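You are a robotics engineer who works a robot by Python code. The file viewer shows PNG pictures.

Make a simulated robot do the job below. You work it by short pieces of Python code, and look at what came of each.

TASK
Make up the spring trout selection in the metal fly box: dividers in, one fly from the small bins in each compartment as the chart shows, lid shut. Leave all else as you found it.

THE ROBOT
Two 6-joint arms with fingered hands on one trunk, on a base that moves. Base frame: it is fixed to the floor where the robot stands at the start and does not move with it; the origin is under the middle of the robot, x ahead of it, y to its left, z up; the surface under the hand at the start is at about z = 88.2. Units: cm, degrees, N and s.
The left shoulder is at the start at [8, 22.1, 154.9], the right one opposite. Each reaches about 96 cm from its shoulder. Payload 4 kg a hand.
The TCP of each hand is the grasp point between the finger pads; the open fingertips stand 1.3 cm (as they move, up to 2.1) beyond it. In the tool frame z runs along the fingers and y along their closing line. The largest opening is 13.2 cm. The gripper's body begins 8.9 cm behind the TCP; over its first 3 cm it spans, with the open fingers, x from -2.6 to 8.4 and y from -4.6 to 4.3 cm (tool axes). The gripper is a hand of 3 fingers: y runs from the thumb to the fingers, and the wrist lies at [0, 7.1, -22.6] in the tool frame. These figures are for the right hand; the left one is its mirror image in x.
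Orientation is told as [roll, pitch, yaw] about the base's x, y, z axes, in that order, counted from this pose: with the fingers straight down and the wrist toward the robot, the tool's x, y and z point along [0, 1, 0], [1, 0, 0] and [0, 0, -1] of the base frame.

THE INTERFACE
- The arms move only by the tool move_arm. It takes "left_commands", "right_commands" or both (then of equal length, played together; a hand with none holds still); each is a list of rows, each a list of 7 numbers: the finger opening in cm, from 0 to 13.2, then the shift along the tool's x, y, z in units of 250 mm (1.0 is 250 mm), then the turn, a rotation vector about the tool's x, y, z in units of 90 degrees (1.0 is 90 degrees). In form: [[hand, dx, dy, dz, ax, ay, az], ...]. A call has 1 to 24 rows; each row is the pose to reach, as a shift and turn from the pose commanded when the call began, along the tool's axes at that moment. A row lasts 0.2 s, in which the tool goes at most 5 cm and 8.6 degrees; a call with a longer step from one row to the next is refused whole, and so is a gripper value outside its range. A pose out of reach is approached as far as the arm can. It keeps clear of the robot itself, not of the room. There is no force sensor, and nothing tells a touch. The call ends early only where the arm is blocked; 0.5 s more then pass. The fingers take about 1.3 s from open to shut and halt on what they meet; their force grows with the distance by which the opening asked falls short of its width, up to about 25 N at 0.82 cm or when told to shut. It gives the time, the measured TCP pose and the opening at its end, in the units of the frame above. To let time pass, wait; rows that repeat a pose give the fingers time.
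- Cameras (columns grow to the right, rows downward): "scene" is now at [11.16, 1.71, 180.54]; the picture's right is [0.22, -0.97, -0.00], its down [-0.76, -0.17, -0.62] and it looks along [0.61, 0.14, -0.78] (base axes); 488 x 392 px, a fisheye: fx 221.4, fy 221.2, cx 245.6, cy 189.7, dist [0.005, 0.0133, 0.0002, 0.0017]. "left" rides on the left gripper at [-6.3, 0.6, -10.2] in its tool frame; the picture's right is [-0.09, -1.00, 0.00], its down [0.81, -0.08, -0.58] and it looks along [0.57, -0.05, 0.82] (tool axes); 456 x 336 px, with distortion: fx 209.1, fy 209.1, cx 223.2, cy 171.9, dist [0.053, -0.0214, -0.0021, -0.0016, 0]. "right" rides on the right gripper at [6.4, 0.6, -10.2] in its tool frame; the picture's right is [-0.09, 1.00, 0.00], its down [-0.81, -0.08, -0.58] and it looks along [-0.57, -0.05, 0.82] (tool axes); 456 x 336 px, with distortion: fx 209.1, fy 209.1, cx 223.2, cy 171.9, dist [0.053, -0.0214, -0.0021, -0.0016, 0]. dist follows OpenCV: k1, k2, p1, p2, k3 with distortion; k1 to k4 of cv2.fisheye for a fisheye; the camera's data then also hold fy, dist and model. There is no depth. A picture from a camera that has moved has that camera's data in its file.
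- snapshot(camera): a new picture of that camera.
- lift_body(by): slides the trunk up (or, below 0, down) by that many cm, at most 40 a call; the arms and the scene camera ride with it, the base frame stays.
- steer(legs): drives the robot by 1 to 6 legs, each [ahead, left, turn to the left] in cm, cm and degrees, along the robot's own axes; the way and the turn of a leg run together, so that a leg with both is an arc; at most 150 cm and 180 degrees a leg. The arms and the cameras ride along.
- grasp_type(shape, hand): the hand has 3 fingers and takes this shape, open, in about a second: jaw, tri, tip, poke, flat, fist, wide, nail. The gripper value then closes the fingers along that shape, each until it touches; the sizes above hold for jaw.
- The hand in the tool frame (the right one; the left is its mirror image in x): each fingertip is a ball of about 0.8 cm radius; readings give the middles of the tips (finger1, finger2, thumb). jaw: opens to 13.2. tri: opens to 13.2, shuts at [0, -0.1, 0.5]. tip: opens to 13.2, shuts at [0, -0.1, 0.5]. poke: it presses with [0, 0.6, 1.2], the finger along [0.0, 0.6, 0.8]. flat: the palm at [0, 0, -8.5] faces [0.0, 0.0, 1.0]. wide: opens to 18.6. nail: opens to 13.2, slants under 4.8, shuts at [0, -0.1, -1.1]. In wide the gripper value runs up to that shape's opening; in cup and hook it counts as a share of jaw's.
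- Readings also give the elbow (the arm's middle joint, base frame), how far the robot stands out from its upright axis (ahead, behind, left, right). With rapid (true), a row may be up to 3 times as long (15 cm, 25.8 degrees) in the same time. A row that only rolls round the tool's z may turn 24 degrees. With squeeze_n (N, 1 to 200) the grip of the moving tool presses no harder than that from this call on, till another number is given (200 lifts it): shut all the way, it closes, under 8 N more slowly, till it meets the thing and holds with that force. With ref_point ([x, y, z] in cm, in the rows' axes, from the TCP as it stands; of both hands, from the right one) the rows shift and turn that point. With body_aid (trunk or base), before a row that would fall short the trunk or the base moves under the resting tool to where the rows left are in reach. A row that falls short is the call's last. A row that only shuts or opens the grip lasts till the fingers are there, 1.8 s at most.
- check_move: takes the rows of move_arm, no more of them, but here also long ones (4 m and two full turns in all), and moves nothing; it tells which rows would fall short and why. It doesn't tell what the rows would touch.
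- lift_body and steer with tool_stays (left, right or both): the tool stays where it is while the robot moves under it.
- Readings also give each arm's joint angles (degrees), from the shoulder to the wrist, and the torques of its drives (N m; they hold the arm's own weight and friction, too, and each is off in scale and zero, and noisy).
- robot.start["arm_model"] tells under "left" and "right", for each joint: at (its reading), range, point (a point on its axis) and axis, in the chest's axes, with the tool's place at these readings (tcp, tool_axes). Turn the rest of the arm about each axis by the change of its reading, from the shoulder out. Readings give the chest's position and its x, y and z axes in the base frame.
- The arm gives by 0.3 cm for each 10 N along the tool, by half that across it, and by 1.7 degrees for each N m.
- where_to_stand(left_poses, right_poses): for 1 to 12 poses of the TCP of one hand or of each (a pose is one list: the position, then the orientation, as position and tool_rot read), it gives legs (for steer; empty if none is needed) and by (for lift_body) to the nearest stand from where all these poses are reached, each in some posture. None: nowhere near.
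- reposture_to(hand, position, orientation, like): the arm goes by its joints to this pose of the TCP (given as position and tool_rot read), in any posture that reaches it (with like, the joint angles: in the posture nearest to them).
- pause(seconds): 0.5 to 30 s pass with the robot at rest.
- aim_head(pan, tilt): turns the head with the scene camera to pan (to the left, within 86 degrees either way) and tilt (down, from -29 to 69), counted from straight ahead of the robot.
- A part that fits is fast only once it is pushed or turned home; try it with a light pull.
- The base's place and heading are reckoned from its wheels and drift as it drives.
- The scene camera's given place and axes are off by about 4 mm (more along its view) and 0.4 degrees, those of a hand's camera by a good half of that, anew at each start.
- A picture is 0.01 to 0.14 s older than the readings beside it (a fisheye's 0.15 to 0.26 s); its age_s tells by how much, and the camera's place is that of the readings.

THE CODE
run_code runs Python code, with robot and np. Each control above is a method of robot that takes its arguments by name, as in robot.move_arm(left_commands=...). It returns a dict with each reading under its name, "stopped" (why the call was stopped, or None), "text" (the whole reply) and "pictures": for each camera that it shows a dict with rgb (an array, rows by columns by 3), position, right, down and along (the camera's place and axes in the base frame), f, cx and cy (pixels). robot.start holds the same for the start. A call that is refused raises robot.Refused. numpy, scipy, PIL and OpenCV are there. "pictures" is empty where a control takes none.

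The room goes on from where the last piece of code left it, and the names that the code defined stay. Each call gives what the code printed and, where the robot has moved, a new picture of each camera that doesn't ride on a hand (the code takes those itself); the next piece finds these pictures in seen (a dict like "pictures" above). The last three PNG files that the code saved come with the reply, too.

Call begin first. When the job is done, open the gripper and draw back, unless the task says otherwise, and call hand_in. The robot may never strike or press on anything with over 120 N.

Request:
begin()

```text
The code runs in /workdir/runs/start0.
clock: 0.0
left_position: [72.82, 22.15, 101.8]
left_tool_rot: [0.0, -28.5, 0.0]
left_grip_width: 13.2
left_shape: jaw
left_fingertips: [[-1.22, 7.32, 0.49], [1.13, 7.45, 0.49], [0.05, -7.53, 0.38]]
left_joint angles: [0.0, 36.6, 0.0, 56.7, 0.0, -104.6, 0.0]
left_joint torques: [0.35, 20.7, 1.02, 9.15, 0.09, -0.32, 0.08]
left_elbow: [33.59, 22.38, 127.33]
right_position: [64.48, -22.09, 98.56]
right_tool_rot: [0.0, 0.2, 0.1]
right_grip_width: 13.19
right_shape: jaw
right_fingertips: [[1.16, 7.39, 0.49], [-1.22, 7.43, 0.48], [-0.01, -7.48, 0.43]]
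right_joint angles: [0.1, 49.1, 0.0, 27.1, -0.1, -116.0, -0.1]
right_joint torques: [-0.82, 19.88, -0.06, 7.59, 0.44, -0.59, 0.22]
right_elbow: [38.9, -21.98, 133.11]
trunk travel left (down, up): [-80.2, 3.8]
robot x, y, heading: [0.09, 0.0, -0.2]
stands out: [80.7, 29.0, 29.3, 29.3]
chest position: [0.59, 0.11, 154.89]
chest axes: [[1.0, 0.0, -0.0038], [0.0, 1.0, 0.0], [0.0038, 0.0, 1.0]]
head pan, tilt: [12.9, 51.2]
at 0 s; pictures: scene
```

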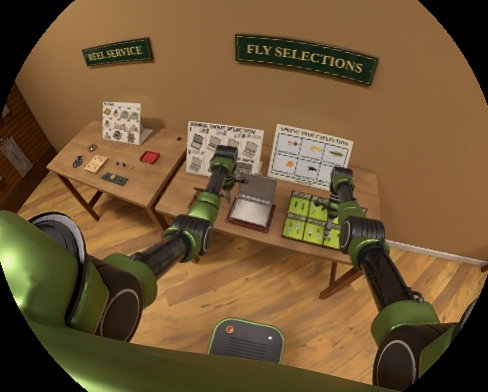

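```python
from PIL import Image
import cv2, json
print(robot.start.keys())
print(robot.start['arm_model'])
def save(p,name,s=2,crop=None):
    im=Image.fromarray(p['rgb'] if isinstance(p,dict) else p)
    if crop: im=im.crop(crop)
    im=im.resize((int(im.width*s),int(im.height*s)),Image.LANCZOS); im.save(name)
L=robot.snapshot(camera='left'); R=robot.snapshot(camera='right')
print(L['text'])
print({k:v for k,v in L['pictures']['left'].items() if k!='rgb'})
save(L['pictures']['left'],'l.png'); save(R['pictures']['right'],'r.png')
save(robot.start['pictures']['scene'],'s.png',5,(150,100,400,280))
```

```text
dict_keys(['stopped', 'text', 'clock', 'left_position', 'left_tool_rot', 'left_grip_width', 'left_shape', 'left_fingertips', 'left_joint angles', 'left_joint torques', 'left_elbow', 'right_position', 'right_tool_rot', 'right_grip_width', 'right_shape', 'right_fingertips', 'right_joint angles', 'right_joint torques', 'right_elbow', 'trunk travel left (down, up)', 'robot x, y, heading', 'stands out', 'chest position', 'chest axes', 'head pan, tilt', 'pictures', 'arm_model'])
{'left': {'at': [0.0, 36.63, 0.0, 56.73, 0.0, -104.55, 0.01], 'range': [[-107.0, 107.0], [-66.0, 124.0], [0.0, 0.0], [2.0, 147.0], [-164.0, 164.0], [-115.0, 115.0], [-172.0, 172.0]], 'point': [[7.37, 22.08, 10.4], [7.41, 22.08, 0.04], [14.15, 22.08, -8.96], [32.93, 22.08, -27.69], [44.09, 22.08, -30.8], [67.3, 22.08, -29.35], [65.97, 22.08, -36.22]], 'axis': [[-0.0038, 0.0, 1.0], [-0.0001, -1.0, 0.0], [0.0, 0.0, 0.0], [-0.0001, -1.0, 0.0], [-0.9981, 0.0001, -0.0623], [0.0, -1.0, -0.0001], [0.1905, -0.0001, 0.9817]], 'slides': [False, False, False, False, False, False, False], 'tcp': [72.06, 22.08, -52.51], 'tool_axes': [[-0.0001, 1.0, 0.0001], [0.8744, 0.0, 0.4851], [0.4851, 0.0001, -0.8744]]}, 'right':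 {'at': [0.08, 49.09, 0.0, 27.08, -0.06, -116.04, -0.09], 'range': [[-107.0, 107.0], [-66.0, 124.0], [0.0, 0.0], [2.0, 147.0], [-164.0, 164.0], [-115.0, 115.0], [-172.0, 172.0]], 'point': [[7.37, -22.08, 10.4], [7.41, -22.08, 0.04], [15.94, -22.1, -7.29], [38.31, -22.13, -21.53], [48.06, -22.14, -27.8], [70.66, -22.17, -33.27], [66.19, -22.17, -38.66]], 'axis': [[0.0038, 0.0, -1.0], [-0.0014, -1.0, 0.0], [0.0, 0.0, 0.0], [-0.0014, -1.0, 0.0], [0.9719, -0.0014, -0.2354], [-0.0012, -1.0, 0.001], [-0.6381, 0.0, -0.7699]], 'slides': [False, False, False, False, False, False, False], 'tcp': [63.73, -22.17, -55.87], 'tool_axes': [[0.0, 1.0, -0.0001], [1.0, 0.0, 0.0061], [0.0061, -0.0001, -1.0]]}}
taken
{'position': array([ 68.47,  15.62, 111.07]), 'right': array([-0.8742, -0.0926, -0.4766]), 'down': array([-0.3417,  0.8148,  0.4684]), 'along': array([ 0.3449,  0.5723, -0.744 ]), 'f': 209.1, 'cx': 223.2, 'cy': 171.9, 'fy': 209.1, 'dist': array([ 0.053 , -0.0214, -0.0021, -0.0016,  0.    ]), 'model': 'radial', 'age_s': 0.037}
at 0 s; pictures: l.png, r.png, s.png
```

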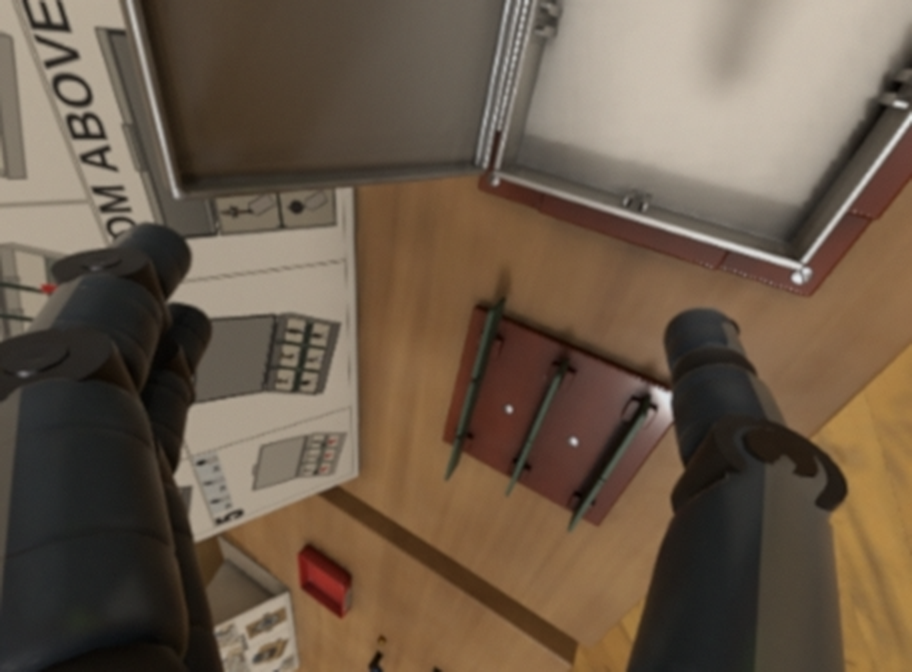

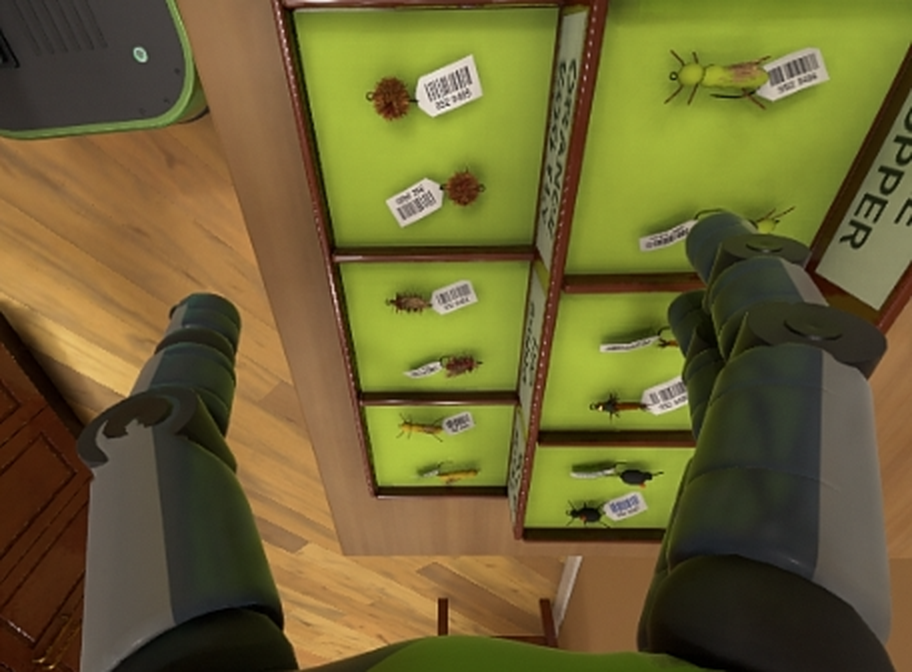

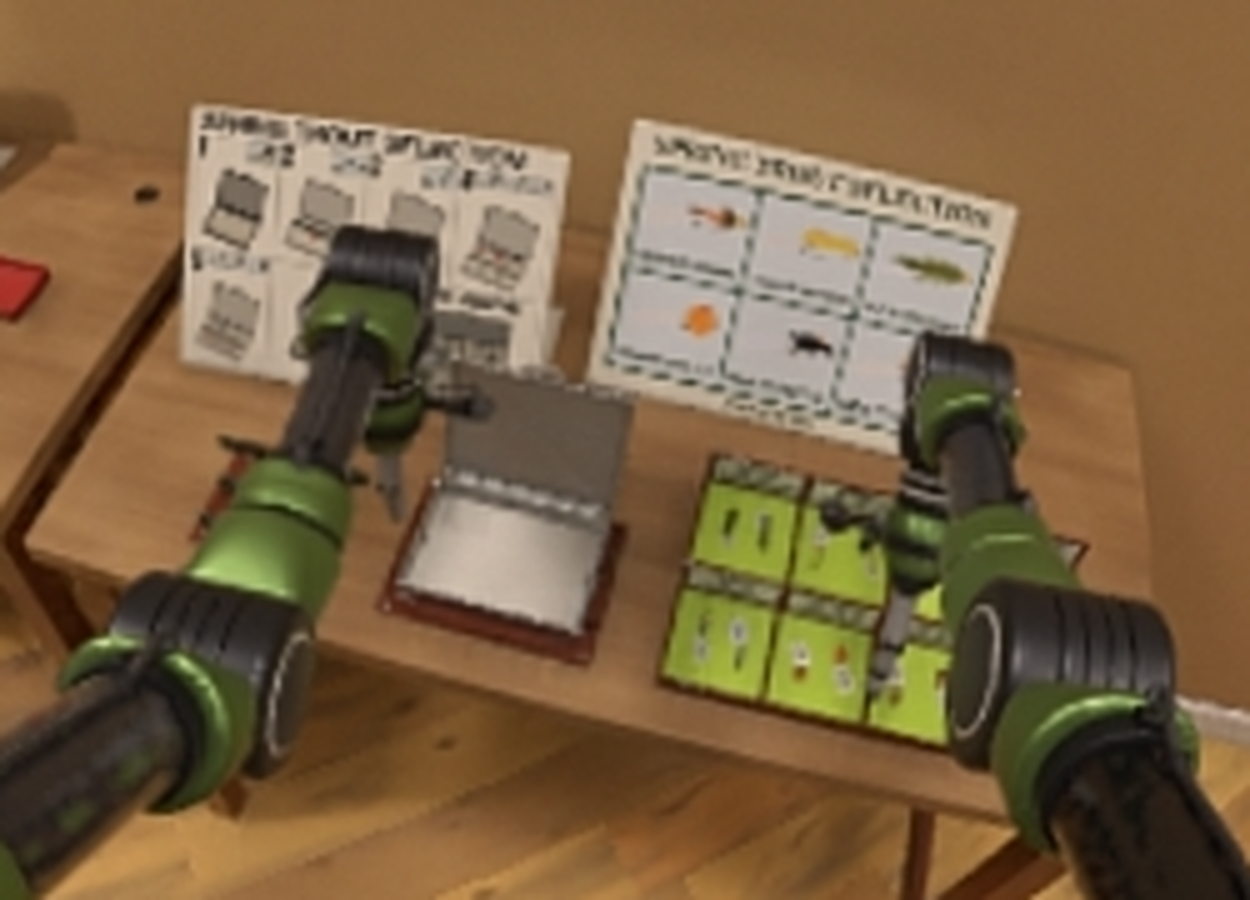

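```python
from scipy.spatial.transform import Rotation as Rot, Slerp
np.set_printoptions(precision=2,suppress=True,linewidth=160)
R0=np.array([[0,1,0],[1,0,0],[0,0,-1.]]).T
def rpy2R(r): return Rot.from_euler('xyz',r,degrees=True).as_matrix()@R0
def R2rpy(R): return Rot.from_matrix(R@R0.T).as_euler('xyz',degrees=True)
def Kof(p): return np.array([[p['f'],0,p['cx']],[0,p.get('fy',p['f']),p['cy']],[0,0,1.]])
def Cof(p):
    M=np.array([p['right'],p['down'],p['along']]).T
    u,s,v=np.linalg.svd(M); return u@v
def ray(p,uv):
    uv=np.array(uv,float).reshape(-1,1,2)
    if 'fish' in str(p.get('model')): n=cv2.fisheye.undistortPoints(uv,Kof(p),np.array(p['dist'][:4]))
    else: n=cv2.undistortPoints(uv,Kof(p),np.array(p['dist']))
    n=n.reshape(-1,2); d=np.c_[n,np.ones(len(n))]@Cof(p).T
    return d/np.linalg.norm(d,axis=1,keepdims=True)
def onz(p,uv,z):
    d=ray(p,uv); o=np.array(p['position']); return o+d*((z-o[2])/d[:,2:3])
def proj(p,P):
    P=np.array(P,float).reshape(-1,3); c=(P-np.array(p['position']))@Cof(p)
    if 'fish' in str(p.get('model')): uv,_=cv2.fisheye.projectPoints(c.reshape(-1,1,3),np.zeros(3),np.zeros(3),Kof(p),np.array(p['dist'][:4]))
    else: uv,_=cv2.projectPoints(c,np.zeros(3),np.zeros(3),Kof(p),np.array(p['dist']))
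    return uv.reshape(-1,2)
def tri(obs):
    A=np.zeros((3,3));b=np.zeros(3)
    for p,uv in obs:
        d=ray(p,uv)[0];M=np.eye(3)-np.outer(d,d);A+=M;b+=M@np.array(p['position'])
    X=np.linalg.solve(A,b)
    return X,[float(np.round(np.linalg.norm(proj(p,X)[0]-np.array(uv)),1)) for p,uv in obs]
S0=robot.start['pictures']['scene']; print(S0.get('model'))
def s5(u,v): return (150+u/5-0.4,100+v/5-0.4)
for n,uv in dict(chartA_bl=(180,360),chartB_bl=(590,385),chartB_br=(900,455),box_fl=(380,608),box_fr=(590,662),box_br=(628,525),bin_fl=(660,683),bin_bl=(712,455),bin_br=(1088,542),tab_fl=(25,555),tab_fr=(1000,815),tab_br=(1130,370)).items():
    print(n,onz(S0,s5(*uv),88))
PL0=L['pictures']['left'];PR0=R['pictures']['right']
for n,uv in dict(rack1=(475,305),rack2=(445,440),rack3=(598,523),boxbase1=(480,185),boxbase2=(808,295)).items(): print(n,onz(PL0,(uv[0]/2,uv[1]/2),88.5))
print(tri([(PL0,(404,147)),(S0,s5(380,608))]))
```

```text
fisheye
chartA_bl [[88.53 55.71 88.  ]]
chartB_bl [[95.05  8.25 88.  ]]
chartB_br [[ 92.89 -27.7   88.  ]]
box_fl [[61.9  23.32 88.  ]]
box_fr [[60.57  2.47 88.  ]]
box_br [[76.94  1.31 88.  ]]
bin_fl [[59.71 -4.36 88.  ]]
bin_bl [[88.05 -6.36 88.  ]]
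bin_br [[ 85.4  -50.37  88.  ]]
tab_fl [[58.73 61.77 88.  ]]
tab_fr [[ 51.65 -38.35  88.  ]]
tab_br [[114.75 -60.75  88.  ]]
rack1 [[77.19 29.12 88.5 ]]
rack2 [[78.04 42.63 88.5 ]]
rack3 [[64.88 43.5  88.5 ]]
boxbase1 [[77.98 21.71 88.5 ]]
boxbase2 [[61.79 23.2  88.5 ]]
(array([61.74, 23.24, 88.28]), [0.2, 0.0])
at 0 s; pictures: none, as the robot has not moved
```

```python
ST=dict(robot.start)
G={'left':13.2,'right':13.2}
def upd(r):
    for k,v in r.items():
        if k not in('pictures',): ST[k]=v
    return r
def pose(h): return np.array(ST[h+'_position'],float), rpy2R(ST[h+'_tool_rot'])
def mkrows(p0,Ra,wps,g0,step=4.0,astep=7.5):
    rows=[];pc,Rc,gc=p0,Ra,g0
    for (p,Rb,g) in wps:
        p=np.array(p,float)
        rv=Rot.from_matrix(Rc.T@Rb).as_rotvec()
        n=max(1,int(np.ceil(max(np.linalg.norm(p-pc)/step,np.degrees(np.linalg.norm(rv))/astep))))
        for i in range(1,n+1):
            t=i/n; pi=pc+(p-pc)*t; Ri=Rc@Rot.from_rotvec(rv*t).as_matrix()
            rows.append((pi,Ri,g))
        pc,Rc=p,Rb
    return rows
def rel(p0,Ra,rows):
    return [[float(g)]+list(map(float,Ra.T@(p-p0)/25))+list(map(float,Rot.from_matrix(Ra.T@R).as_rotvec(degrees=True)/90)) for p,R,g in rows]
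def asR(r,h):
    if r is None: return pose(h)[1]
    r=np.array(r,float); return r if r.shape==(3,3) else rpy2R(r)
def show(h):
    print(h,'p',np.array(ST[h+'_position']),'r',np.array(ST[h+'_tool_rot']),'w',ST[h+'_grip_width'],'q',ST[h+'_joint angles'],'stop',ST.get('stopped'))
CMD={}
def go(h,p=None,r=None,g=None,step=4.0,astep=7.5,via=None,cmd=False,quiet=False,**kw):
    p0,Ra=CMD[h] if (cmd and h in CMD) else pose(h)
    if p is None: p=p0
    Rb=Ra if r is None else asR(r,h)
    if g is not None: G[h]=g
    wps=[(np.array(a,float),(Ra if b is None else asR(b,h)),G[h]) for a,b in (via or [])]+[(p,Rb,G[h])]
    rows=mkrows(p0,Ra,wps,G[h],step,astep)
    while rows:
        ch,rows=rows[:24],rows[24:]
        res=upd(robot.move_arm(**{h+'_commands':rel(p0,Ra,ch)},**kw))
        p0,Ra=ch[-1][0],ch[-1][1]
        if res['stopped']:
            print('STOPPED',res['stopped']); CMD.pop(h,None); break
        CMD[h]=(p0,Ra)
    if not quiet: show(h)
    return res
def chk(h,p,r=None,via=None):
    p0,Ra=pose(h)
    rows=[(np.array(a,float),asR(b,h),G[h]) for a,b in (via or [])]+[(np.array(p,float),asR(r,h),G[h])]
    res=robot.check_move(**{h+'_commands':rel(p0,Ra,rows)}); return res['text']
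def snap(c,name=None,s=2,crop=None):
    p=robot.snapshot(camera=c)['pictures'][c]
    if name: save(p,name,s,crop)
    return p
print(chk('left',[66,42,118],[0,-70,0],via=[([70,22,115],[0,-28.5,0])]))
print(chk('right',[66,-12,118],[0,-70,0],via=[([64,-22,115],[0,-10,0])]))
```

```text
left hand would fall short: row 1, 2 (row 1: joint 5 at its end (1 is at the shoulder); short by 7.5 cm and 0.0 degrees; another posture of the arm reaches the last pose; with body_aid the robot looks for a place from which the rows are in reach)
left fingertips at the last pose, as now bent (base frame): [[68.8, 40.7, 124.9], [68.8, 43.1, 124.9], [63.7, 41.9, 110.9]]
right hand would fall short: row 1, 2 (row 1: joint 5 at its end (1 is at the shoulder); short by 16.4 cm and 11.0 degrees; another posture of the arm reaches the last pose; with body_aid the robot looks for a place from which the rows are in reach)
right fingertips at the last pose, as now bent (base frame): [[68.6, -10.9, 125.0], [68.6, -13.3, 125.0], [63.5, -12.1, 111.0]]
at 0 s; pictures: scene
```

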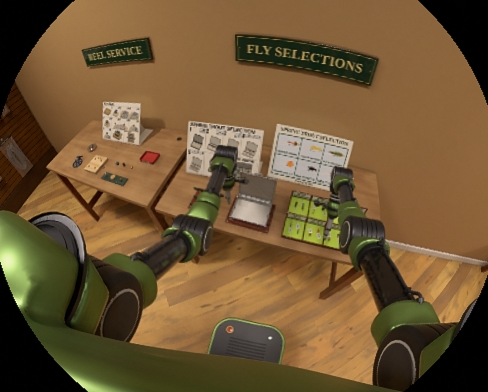

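```python
from scipy.optimize import least_squares
AM=robot.start['arm_model']
IDX=[0,1,3,4,5,6]
def fk_chest(h,q,pts=False):
    m=AM[h];R=np.eye(3);t=np.zeros(3);P=[]
    for i in range(7):
        a=np.array(m['axis'][i]); pt=np.array(m['point'][i])
        P.append(R@pt+t)
        if np.linalg.norm(a)<0.5: continue
        Ri=Rot.from_rotvec(a/np.linalg.norm(a)*np.radians(q[i]-m['at'][i])).as_matrix()
        t=t+R@(pt-Ri@pt); R=R@Ri
    p=R@np.array(m['tcp'])+t; Rt=R@np.array(m['tool_axes']).T
    return (p,Rt,P) if pts else (p,Rt)
def chest(): return np.array(ST['chest position']),np.array(ST['chest axes']).T
def fk(h,q,ch=None):
    c,C=ch or chest(); p,R=fk_chest(h,q); return c+C@p,C@R
def ik(h,p,R,q0=None,ch=None,lim=True):
    R=asR(R,h); q0=np.array(ST[h+'_joint angles'] if q0 is None else q0,float)
    rg=np.array(AM[h]['range'])[IDX]
    def f(x):
        q=np.zeros(7);q[IDX]=x;pp,RR=fk(h,q,ch)
        return np.r_[pp-p,Rot.from_matrix(RR.T@R).as_rotvec()*20]
    if lim: s=least_squares(f,np.clip(q0[IDX],rg[:,0]+.1,rg[:,1]-.1),bounds=(rg[:,0],rg[:,1]))
    else: s=least_squares(f,q0[IDX])
    q=np.zeros(7);q[IDX]=s.x;return q,round(float(np.linalg.norm(s.fun)),2)
for h in('left','right'): print(fk(h,ST[h+'_joint angles'])[0],pose(h)[0])
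c,C=chest()
for dz in (0,-10,-20,-30):
  for x in (40,50,60,70,80):
    print(dz,x,[ (ik('right',np.array([x,-22,z]),[0,0,0],ch=(c+[0,0,dz],C),lim=False)[0][[1,3,5]].round(0)) for z in (89,100,110)])
```

```text
[ 72.39  22.19 102.05] [ 72.82  22.15 101.8 ]
[ 64.15 -22.09  98.79] [ 64.48 -22.09  98.56]
0 40 [array([   2.,   84., -126.]), array([   2.,  103., -145.]), array([   6.,  115., -161.])]
0 50 [array([  19.,   62., -121.]), array([  17.,   83., -140.]), array([  20.,   95., -156.])]
0 60 [array([ 48.,  12., -98.]), array([  36.,   54., -130.]), array([  36.,   70., -146.])]
0 70 [array([ 51.,  12., -90.]), array([  59.,   12., -105.]), array([  66.,   12., -118.])]
0 80 [array([ 53.,  12., -81.]), array([ 61.,  12., -94.]), array([  68.,   12., -106.])]
-10 40 [array([   2.,  101., -143.]), array([   6.,  115., -161.]), array([  15.,  123., -178.])]
-10 50 [array([  17.,   81., -139.]), array([  20.,   95., -156.]), array([  27.,  103., -170.])]
-10 60 [array([  36.,   52., -128.]), array([  36.,   70., -146.]), array([  41.,   79., -159.])]
-10 70 [array([  58.,   12., -104.]), array([  66.,   12., -118.]), array([  61.,   39., -140.])]
-10 80 [array([ 60.,  12., -93.]), array([  68.,   12., -106.]), array([  76.,   12., -116.])]
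-20 40 [array([   6.,  114., -160.]), array([  15.,  123., -178.]), array([  28.,  127., -194.])]
-20 50 [array([  20.,   94., -154.]), array([  27.,  103., -170.]), array([  37.,  106., -184.])]
-20 60 [array([  36.,   69., -144.]), array([  41.,   79., -159.]), array([  49.,   82., -171.])]
-20 70 [array([  66.,   12., -117.]), array([  61.,   39., -140.]), array([  66.,   45., -152.])]
-20 80 [array([  67.,   12., -105.]), array([  76.,   12., -116.]), array([  83.,   12., -125.])]
-30 40 [array([  14.,  122., -176.]), array([  28.,  127., -194.]), array([  43.,  125., -208.])]
-30 50 [array([  26.,  103., -169.]), array([  37.,  106., -184.]), array([  49.,  105., -194.])]
-30 60 [array([  40.,   78., -158.]), array([  49.,   82., -171.]), array([  59.,   81., -180.])]
-30 70 [array([  61.,   37., -139.]), array([  66.,   45., -152.]), array([  76.,   43., -159.])]
-30 80 [array([  75.,   12., -115.]), array([  83.,   12., -125.]), array([  91.,   12., -132.])]
at 0 s; pictures: none, as the robot has not moved
```

```python
def iks(h,p,R,ch=None):
    out=[]
    sg=1
    for q0 in ([0,40,0,60,0,-80,0],[0,40,0,60,60,-70,90],[0,40,0,60,-60,-70,-90],[0,40,0,60,60,-70,-90],[0,40,0,60,-60,-70,90],[0,40,0,60,120,70,0],[0,40,0,60,-120,70,0],[0,40,0,60,0,-40,160],[0,40,0,60,0,-40,-160]):
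        q,e=ik(h,np.array(p,float),R,q0,ch)
        if e<0.1 and not any(np.abs(q-o).max()<2 for o in out): out.append(q)
    return [o.round(0) for o in out]
for dx,dz in ((0,0),(0,-15),(15,0)):
  print('base',dx,dz)
  for yaw in (0,45,90,135,180,-135,-90,-45):
    for z in (90,103):
        print(yaw,z,iks('right',[70,-10,z],[0,0,yaw],ch=(c+[dx,0,dz],C)))
```

```text
base 0 0
0 90 []
0 103 []
45 90 []
45 103 []
90 90 []
90 103 [array([-17.,  51.,   0.,  30., -38., -94., -71.]), array([-17.,  51.,   0.,  30., 142.,  94., 109.])]
135 90 []
135 103 [array([ -17.,   36.,    0.,   58.,  -36.,  -76., -115.]), array([-17.,  36.,   0.,  58., 144.,  76.,  65.])]
180 90 [array([ -12.,   35.,    0.,   37.,  -14.,  -34., -159.])]
180 103 [array([ -12.,   30.,    0.,   69.,   -9.,  -60., -166.])]
-135 90 [array([ -7.,  40.,   0.,  29.,  37., -41., 120.]), array([  -7.,   40.,    0.,   29., -143.,   41.,  -60.])]
-135 103 [array([ -7.,  32.,   0.,  65.,  26., -66., 138.]), array([  -7.,   32.,    0.,   65., -154.,   66.,  -42.])]
-90 90 []
-90 103 [array([ -5.,  42.,   0.,  47.,  40., -87.,  93.]), array([  -5.,   42.,    0.,   47., -140.,   87.,  -87.])]
-45 90 []
-45 103 []
base 0 -15
0 90 []
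0 103 []
45 90 []
45 103 []
90 90 [array([-17.,  49.,   0.,  37., -38., -98., -75.]), array([-17.,  49.,   0.,  37., 142.,  98., 105.])]
90 103 [array([ -17.,   50.,    0.,   58.,  -42., -114.,  -89.]), array([-17.,  50.,   0.,  58., 138., 115.,  91.])]
135 90 [array([ -17.,   36.,    0.,   62.,  -35.,  -78., -117.]), array([-17.,  36.,   0.,  62., 145.,  78.,  63.])]
135 103 [array([ -17.,   40.,    0.,   76.,  -35.,  -94., -128.]), array([-17.,  40.,   0.,  76., 145.,  94.,  52.])]
180 90 [array([ -12.,   30.,    0.,   72.,   -9.,  -63., -166.])]
180 103 [array([ -12.,   35.,    0.,   85.,   -8.,  -81., -169.])]
-135 90 [array([ -7.,  32.,   0.,  68.,  25., -69., 139.]), array([  -7.,   32.,    0.,   68., -155.,   69.,  -40.])]
-135 103 [array([ -7.,  37.,   0.,  82.,  23., -86., 147.]), array([  -7.,   37.,    0.,   82., -157.,   86.,  -33.])]
-90 90 [array([ -5.,  42.,   0.,  51.,  40., -89.,  95.]), array([  -5.,   42.,    0.,   51., -140.,   89.,  -85.])]
-90 103 [array([  -5.,   45.,    0.,   68.,   41., -104.,  108.]), array([  -5.,   45.,    0.,   68., -139.,  104.,  -72.])]
-45 90 []
-45 103 []
base 15 0
0 90 [array([ -12.,   33.,    0.,   42.,    9., -114.,   13.])]
0 103 []
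45 90 [array([ -18.,   31.,    0.,   45.,  -18., -112.,  -28.]), array([-18.,  31.,   0.,  45., 162., 112., 152.])]
45 103 []
90 90 [array([-22.,  22.,   0.,  59., -37., -97., -67.]), array([-22.,  22.,   0.,  59., 143.,  97., 113.])]
90 103 [array([ -22.,   20.,    0.,   83.,  -41., -115.,  -82.]), array([-22.,  20.,   0.,  84., 139., 115.,  98.])]
135 90 [array([ -22.,   12.,    0.,   74.,  -38.,  -72., -105.]), array([-22.,  12.,   0.,  74., 142.,  72.,  75.])]
135 103 [array([ -22.,   12.,    0.,   95.,  -36.,  -89., -118.]), array([-22.,  12.,   0.,  95., 144.,  89.,  62.])]
180 90 [array([ -17.,    6.,    0.,   81.,  -14.,  -49., -158.])]
180 103 [array([ -17.,    7.,    0.,  102.,  -11.,  -70., -163.])]
-135 90 [array([ -9.,   7.,   0.,  79.,  27., -56., 135.]), array([  -9.,    7.,    0.,   79., -153.,   56.,  -45.])]
-135 103 [array([ -9.,   8.,   0., 101.,  23., -75., 145.]), array([  -9.,    8.,    0.,  101., -157.,   75.,  -35.])]
-90 90 [array([ -6.,  15.,   0.,  69.,  40., -82.,  91.]), array([  -6.,   15.,    0.,   69., -140.,   82.,  -89.])]
-90 103 [array([ -6.,  15.,   0.,  91.,  40., -99., 105.]), array([  -6.,   15.,    0.,   91., -140.,   99.,  -75.])]
-45 90 [array([  -8.,   26.,    0.,   54.,   32., -104.,   54.]), array([  -8.,   26.,    0.,   54., -148.,  104., -126.])]
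-45 103 []
at 0 s; pictures: none, as the robot has not moved
```

```python
def pathq(h,wps,verbose=True,q=None,start=None):
    p0,Ra=start or pose(h)
    rows=mkrows(p0,Ra,[(np.array(a,float),asR(b,h),0) for a,b in wps],0)
    q=np.array(ST[h+'_joint angles'] if q is None else q);Q=[];worst=0
    for p,R,g in rows:
        q,e=ik(h,p,R,q);Q.append(q);worst=max(worst,e)
    Q=np.array(Q)
    if verbose: print(h,'worst',worst,'min',Q.min(0).round(0),'max',Q.max(0).round(0),'end',Q[-1].round(0))
    return worst,Q
pathq('left',[([70,24,106],[0,-45,0]),([68,27,112],[0,-75,0])])
pathq('right',[([67,-22,103],[0,-25,0]),([72,-12,110],[0,-70,30])])
print(chk('left',[68,27,112],[0,-75,0],via=[([70,24,106],[0,-45,0])]))
print(chk('right',[72,-12,110],[0,-70,30],via=[([67,-22,103],[0,-25,0])]))
```

```text
left worst 0 min [   1.    4.    0.   67.   -0. -104.   -7.] max [  7.  31.   0. 104.   4. -73.  -1.] end [  7.   4.   0. 104.   4. -73.  -7.]
right worst 1.59 min [  -1.   15.    0.   33.   -0. -115.  -29.] max [  0.  47.   0.  89.  15. -78.  -0.] end [ -1.  15.   0.  89.  15. -78. -29.]
every row is in reach
left fingertips at the last pose, as now bent (base frame): [[70.2, 25.7, 119.2], [70.2, 28.1, 119.2], [66.3, 26.9, 104.8]]
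right hand would fall short: row 1, 2 (row 1: joint 5 at its end (1 is at the shoulder); short by 5.1 cm and 25.0 degrees; another posture of the arm reaches the last pose; with body_aid the robot looks for a place from which the rows are in reach)
right fingertips at the last pose, as now bent (base frame): [[73.7, -9.6, 117.0], [74.9, -11.6, 117.0], [69.8, -13.2, 103.0]]
at 0 s; pictures: scene
```

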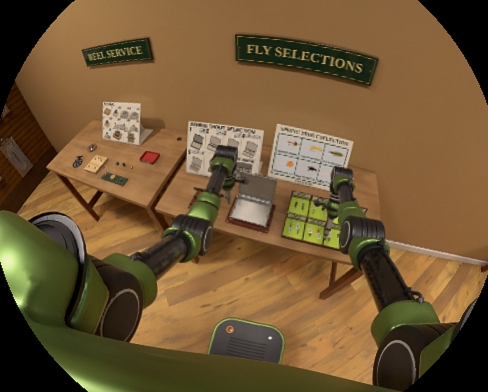

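```python
go('left',[68,27,112],[0,-75,0],via=[([70,24,106],[0,-45,0])])
print(chk('right',[72,-12,110],[0,-70,30],via=[([65,-22,98.6],[0,-12,0]),([67,-22,101],[0,-35,0])]))
go('right',[72,-12,110],[0,-70,30],via=[([65,-22,98.6],[0,-12,0]),([67,-22,101],[0,-35,0])])
def rot90(p,k): return np.ascontiguousarray(np.rot90(p['rgb'],k))
PL1=snap('left');PR1=snap('right')
save(rot90(PL1,-1),'l.png',3);save(rot90(PR1,1),'r.png',3)
```

```text
left p [ 67.83  26.97 112.04] r [  0.4 -74.8  -0.5] w 13.2 q [7.0, 3.8, 0.0, 104.5, 4.2, -73.5, -7.1] stop None
right hand would fall short: row 1, 2, 3 (row 1: joint 5 at its end (1 is at the shoulder); short by 0.6 cm and 11.0 degrees; another posture of the arm reaches the last pose; with body_aid the robot looks for a place from which the rows are in reach)
right fingertips at the last pose, as now bent (base frame): [[73.8, -9.5, 117.0], [75.0, -11.6, 117.0], [70.0, -13.1, 103.0]]
right p [ 64.54 -22.12  98.53] r [ 0.2 -0.5  0.1] w 13.19 q [0.2, 49.0, 0.0, 27.2, 0.0, -115.5, -0.2] stop None
at 4 s; pictures: scene, l.png, r.png
```

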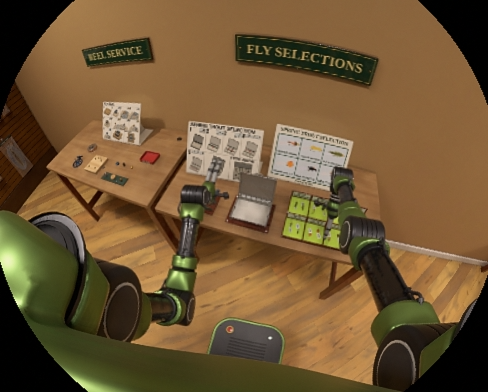

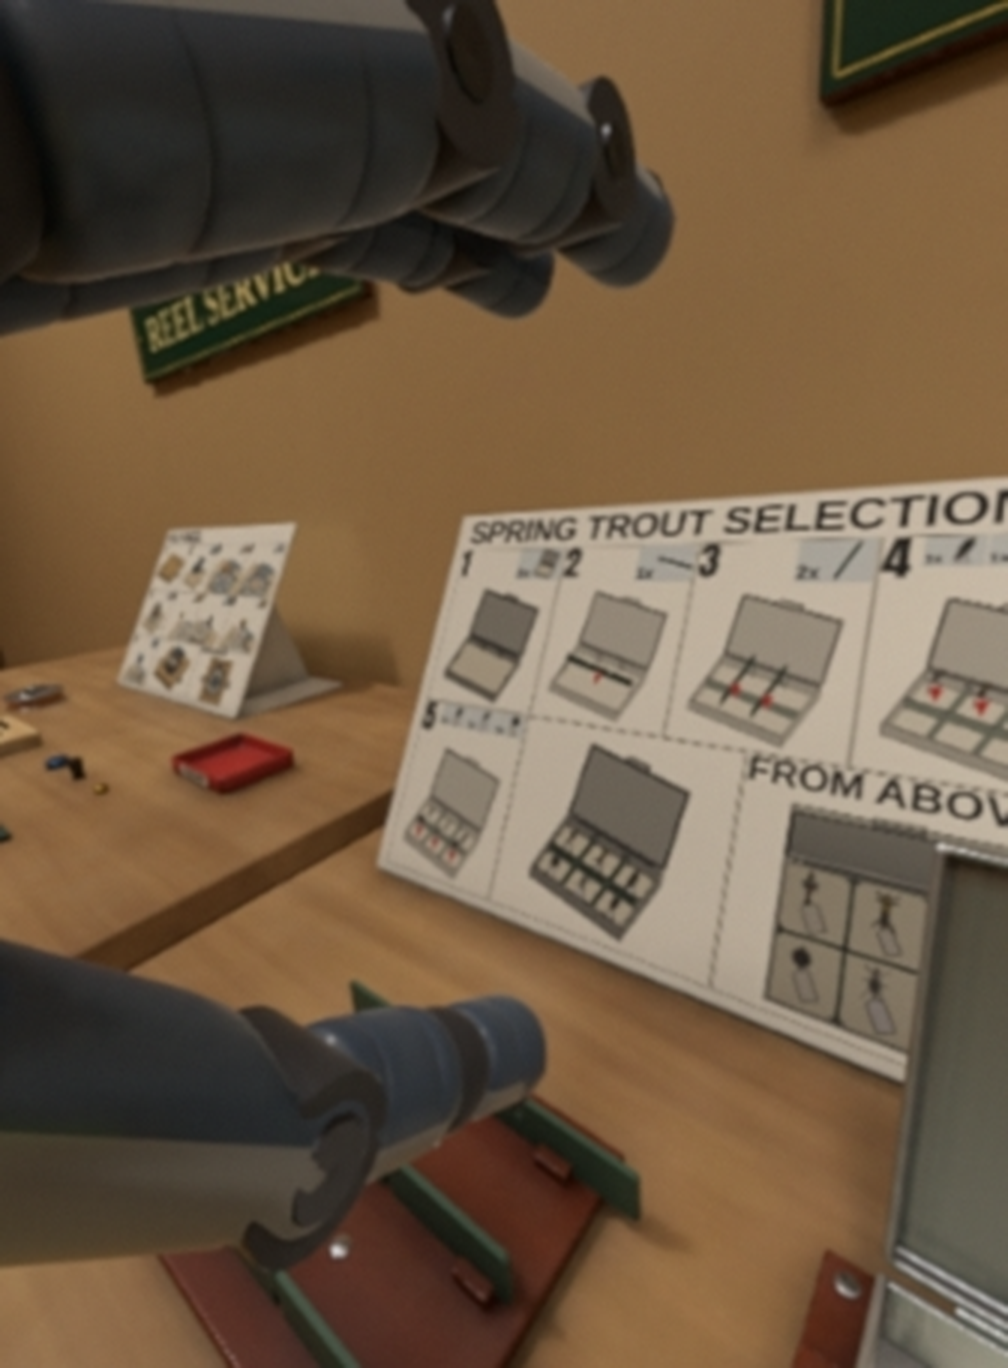

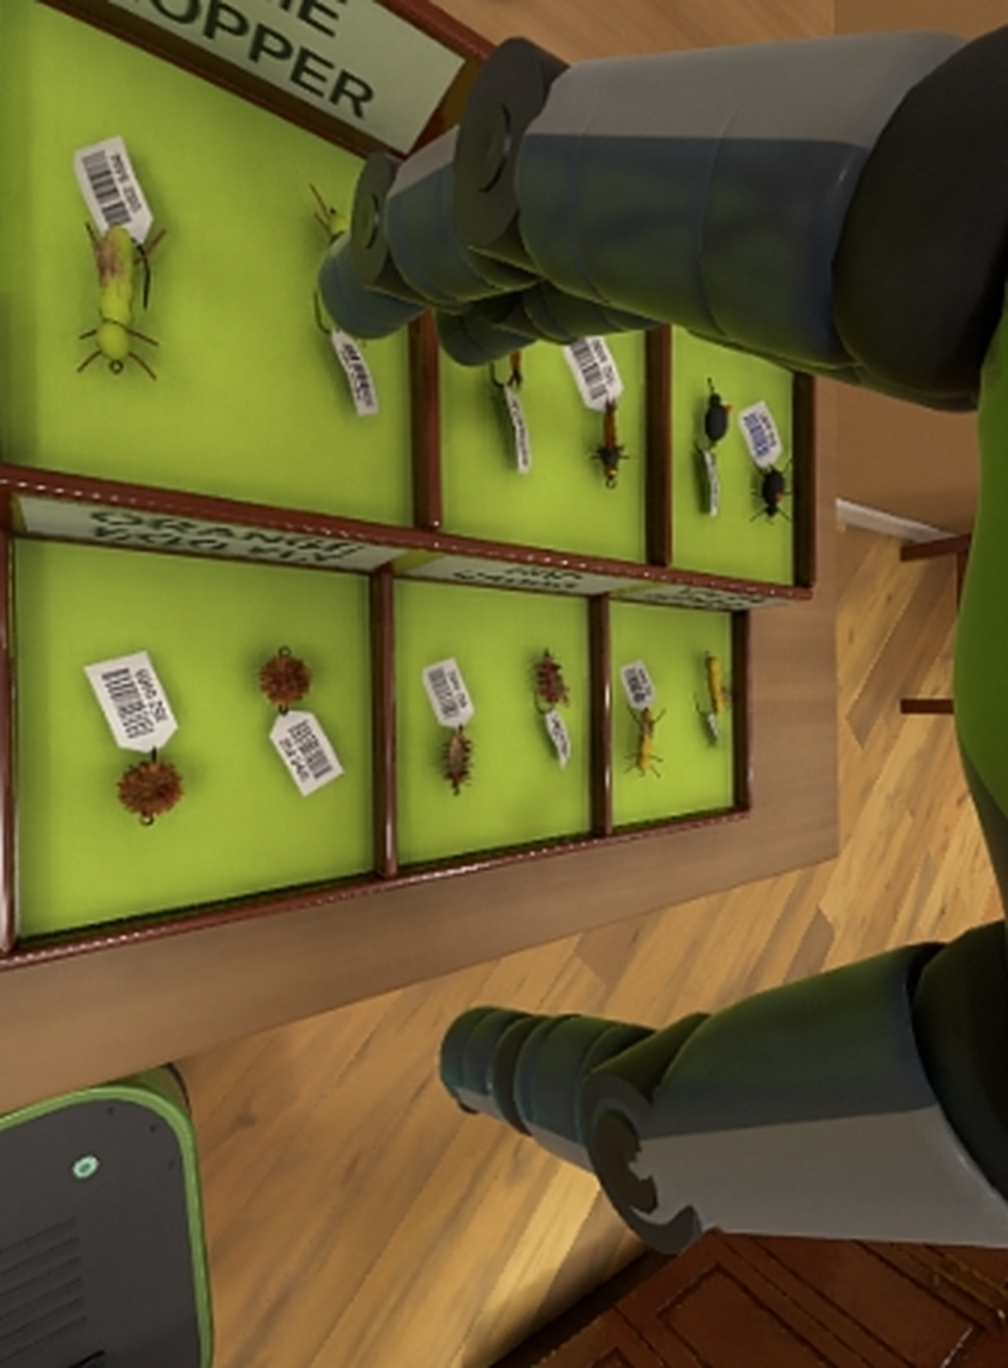

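```python
print(ST['text'][:600])
CMD.pop('right',None)
print(chk('right',[64.5,-22.1,98.5],[0,-8,0]))
print(chk('right',[65.5,-22.1,98.5],[0,-8,0]))
print(chk('right',[66.5,-22.1,98.5],[0,-20,0]))
```

```text
clock: 3.7
left_position: [67.83, 26.96, 112.04]
left_tool_rot: [0.4, -74.8, -0.5]
left_grip_width: 13.2
left_shape: jaw
left_fingertips: [[-1.22, 7.32, 0.49], [1.13, 7.45, 0.49], [0.05, -7.53, 0.38]]
left_joint angles: [7.0, 3.8, 0.0, 104.5, 4.2, -73.5, -7.1]
left_joint torques: [0.32, 11.62, 1.29, 9.51, 0.2, 0.5, 0.07]
left_elbow: [14.4, 22.8, 118.1]
right_position: [64.54, -22.12, 98.53]
right_tool_rot: [0.2, -0.5, 0.1]
right_grip_width: 13.19
right_shape: jaw
right_fingertips: [[1.16, 7.39, 0.49], [-1.22, 7.43, 0.48], [-0.01, -7.48, 0.43]]
right_joint angles: [0.2, 49.0, 0.0, 27.2, 0.0, -1
right hand would fall short: row 1 (row 1: joint 5 at its end (1 is at the shoulder); short by 0.1 cm and 7.0 degrees; no clear posture reaches the last pose from here; it does with the base 60.0 cm ahead and 0.0 to the left; it does with the tool turned by [10.0, -11.0, 2.0] degrees about the base axes; with body_aid the robot looks for a place from which the rows are in reach)
right fingertips at the last pose, as now bent (base frame): [[71.7, -21.0, 99.1], [71.7, -23.4, 99.2], [57.0, -22.1, 97.1]]
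right hand would fall short: row 1 (row 1: joint 5 at its end (1 is at the shoulder); short by 0.7 cm and 6.0 degrees; no clear posture reaches the last pose from here; it does with the base 60.0 cm ahead and 0.0 to the left; it does with the tool turned by [10.0, -11.0, 2.0] degrees about the base axes; with body_aid the robot looks for a place from which the rows are in reach)
right fingertips at the last pose, as now bent (base frame): [[72.7, -21.0, 99.2], [72.7, -23.4, 99.2], [58.0, -22.1, 97.1]]
right hand would fall short: row 1 (row 1: joint 5 at its end (1 is at the shoulder); short by 1.8 cm and 19.0 degrees; another posture of the arm reaches the last pose; with body_aid the robot looks for a place from which the rows are in reach)
right fingertips at the last pose, as now bent (base frame): [[73.4, -20.9, 100.7], [73.4, -23.3, 100.7], [59.4, -22.1, 95.6]]
at 4 s; pictures: scene
```

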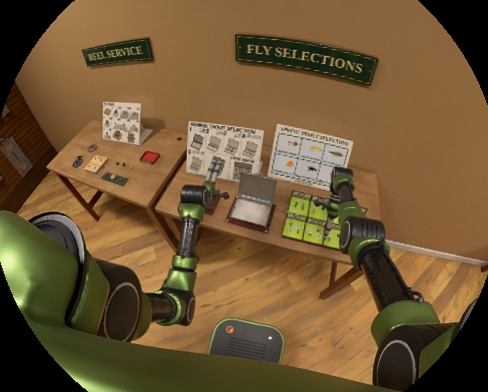

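```python
def jpath(h,q1,n=12):
    q0=np.array(ST[h+'_joint angles']);pm,Rm=pose(h);pf,Rf=fk(h,q0)
    out=[]
    for t in np.linspace(0,1,n+1)[1:]:
        p,R=fk(h,q0+(np.array(q1)-q0)*t)
        out.append((p+(pm-pf),Rm@Rf.T@R))
    return out
def tips(p,R): return [p+R@np.array(v) for v in([0,-7.5,1.2],[0,7.4,1.3])]
q1,e=ik('right',np.array([72,-12,112.]),[0,-70,30]);print(q1,e)
JP=jpath('right',q1)
for p,R in JP: print(p,R2rpy(R),tips(p,R))
print(chk('right',JP[-1][0],JP[-1][1],via=JP[:-1]))
```

```text
[ -0.8   16.24   0.    90.72  14.32 -80.56 -28.23] 0.0
[ 66.16 -21.18  98.02] [ 2.68 -6.04  1.62] [array([ 58.82, -21.33,  96.04]), array([ 73.65, -20.91,  97.51])]
[ 67.67 -20.24  97.83] [  4.85 -11.67   3.05] [array([ 60.57, -20.51,  95.14]), array([ 75.16, -19.73,  98.05])]
[ 69.05 -19.3   97.95] [  6.74 -17.39   4.45] [array([ 62.26, -19.68,  94.57]), array([ 76.46, -18.57,  98.93])]
[ 70.28 -18.37  98.38] [  8.33 -23.17   5.84] [array([ 63.87, -18.85,  94.34]), array([ 77.53, -17.43, 100.11])]
[ 71.33 -17.45  99.12] [  9.61 -29.01   7.28] [array([ 65.37, -18.01,  94.45]), array([ 78.34, -16.34, 101.59])]
[ 72.2  -16.56 100.15] [ 10.56 -34.89   8.82] [array([ 66.75, -17.18,  94.9 ]), array([ 78.88, -15.28, 103.34])]
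[ 72.85 -15.69 101.47] [ 11.1  -40.79  10.53] [array([ 67.98, -16.36,  95.68]), array([ 79.13, -14.27, 105.34])]
[ 73.27 -14.85 103.06] [ 11.17 -46.71  12.53] [array([ 69.03, -15.55,  96.8 ]), array([ 79.07, -13.3 , 107.58])]
[ 73.45 -14.05 104.91] [ 10.58 -52.63  14.99] [array([ 69.9 , -14.77,  98.23]), array([ 78.71, -12.39, 110.01])]
[ 73.37 -13.28 106.99] [  9.07 -58.49  18.2 ] [array([ 70.55, -14.01,  99.98]), array([ 78.02, -11.54, 112.63])]
[ 73.03 -12.56 109.3 ] [  6.09 -64.27  22.72] [array([ 70.97, -13.29, 102.02]), array([ 77.02, -10.74, 115.4 ])]
[ 72.42 -11.89 111.8 ] [  0.57 -69.83  29.61] [array([ 71.15, -12.6 , 104.34]), array([ 75.69, -10.01, 118.3 ])]
every row is in reach
right fingertips at the last pose, as now bent (base frame): [[74.2, -9.3, 118.7], [75.4, -11.4, 118.7], [70.3, -13.0, 104.7]]
at 4 s; pictures: scene
```

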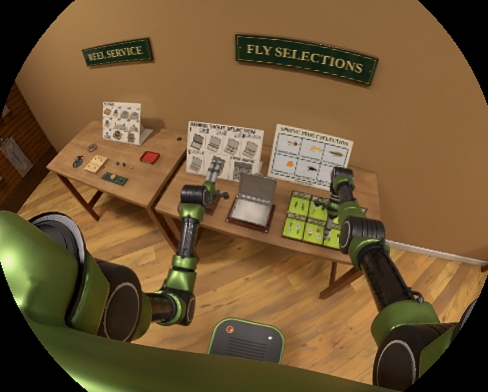

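```python
go('right',JP[-1][0],JP[-1][1],via=JP[:-1])
PR1=snap('right')
save(rot90(PR1,1),'r.png',3)
```

```text
right p [ 72.3  -11.84 111.81] r [  0.5 -70.   29.6] w 13.19 q [-1.0, 15.8, 0.0, 91.3, 14.3, -80.5, -27.9] stop None
at 7 s; pictures: scene, r.png
```

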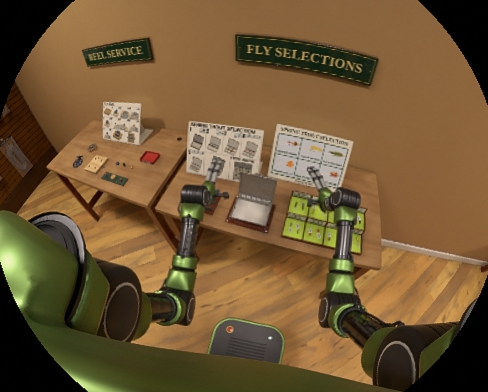

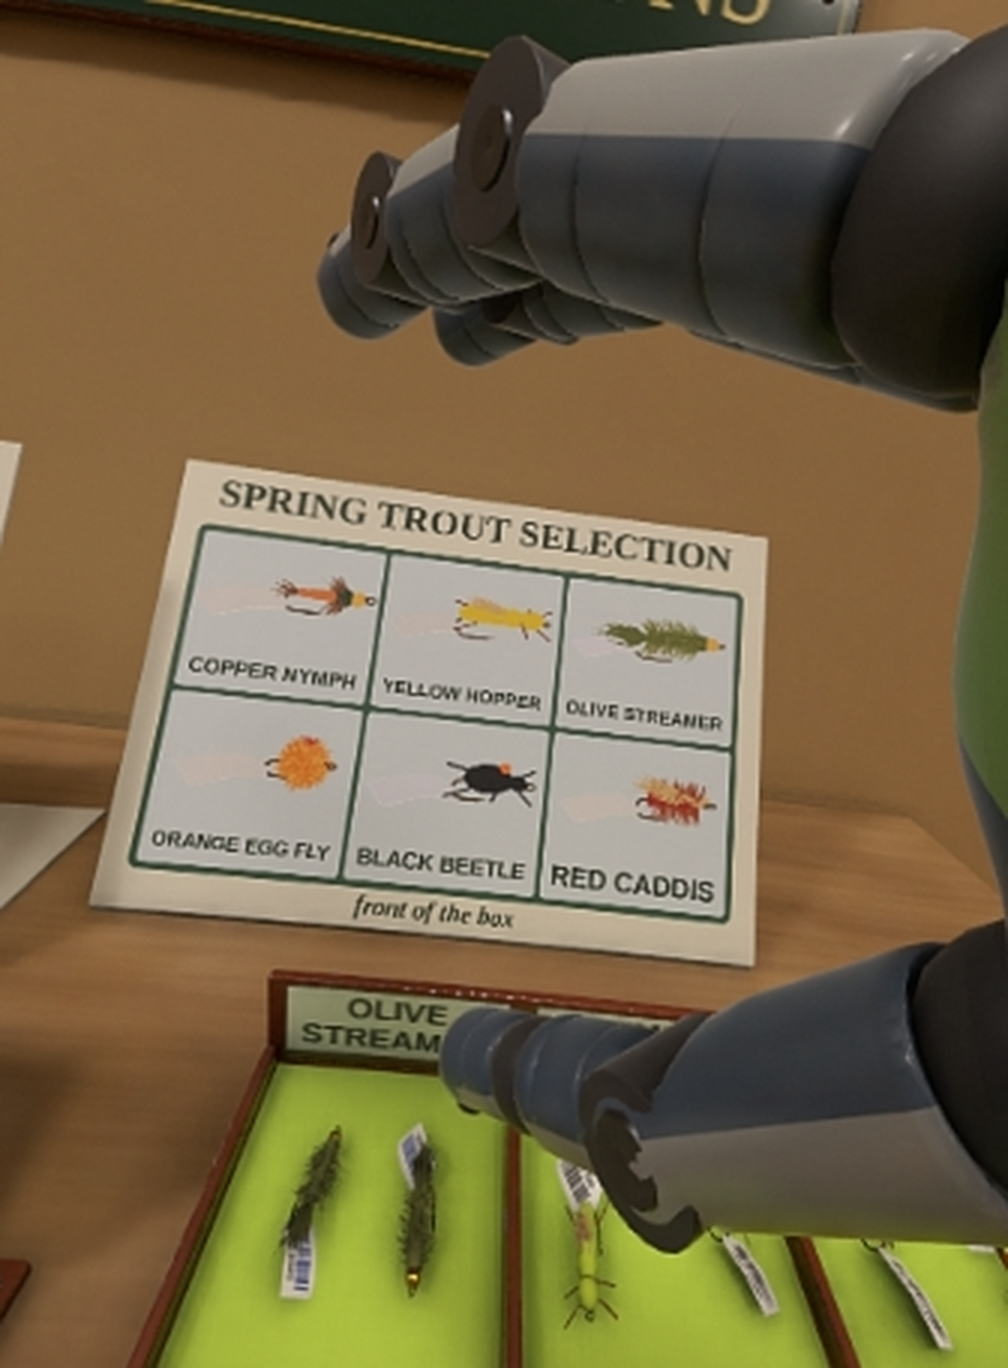

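```python
pathq('right',[([62,-20,110],[0,-45,20])]);pathq('left',[([80,36,112],[0,-65,-30])])
go('right',[62,-20,110],[0,-45,20])
go('left',[80,36,112],[0,-65,-30])
PL2=snap('left');PR2=snap('right')
save(rot90(PL2,-1),'l.png',3);save(rot90(PR2,1),'r.png',3)
```

```text
right worst 0 min [  -0.   12.    0.   95.    2. -112.  -25.] max [  2.  15.   0. 105.  11. -89. -21.] end [   2.   12.    0.  105.    2. -112.  -21.]
left worst 0 min [ 11.  10.   0.  56.   9. -81. -52.] max [ 22.  40.   0.  98.  20. -76. -17.] end [ 22.  40.   0.  56.  20. -80. -52.]
right p [ 61.84 -20.14 110.11] r [ -0.2 -45.   20.2] w 13.19 q [2.4, 11.5, 0.0, 105.6, 1.9, -112.3, -21.6] stop None
left p [ 79.92  36.19 112.12] r [ -0.2 -65.4 -29.5] w 13.2 q [21.9, 38.4, 0.0, 58.4, 20.0, -80.7, -52.1] stop None
at 10 s; pictures: scene, l.png, r.png
```

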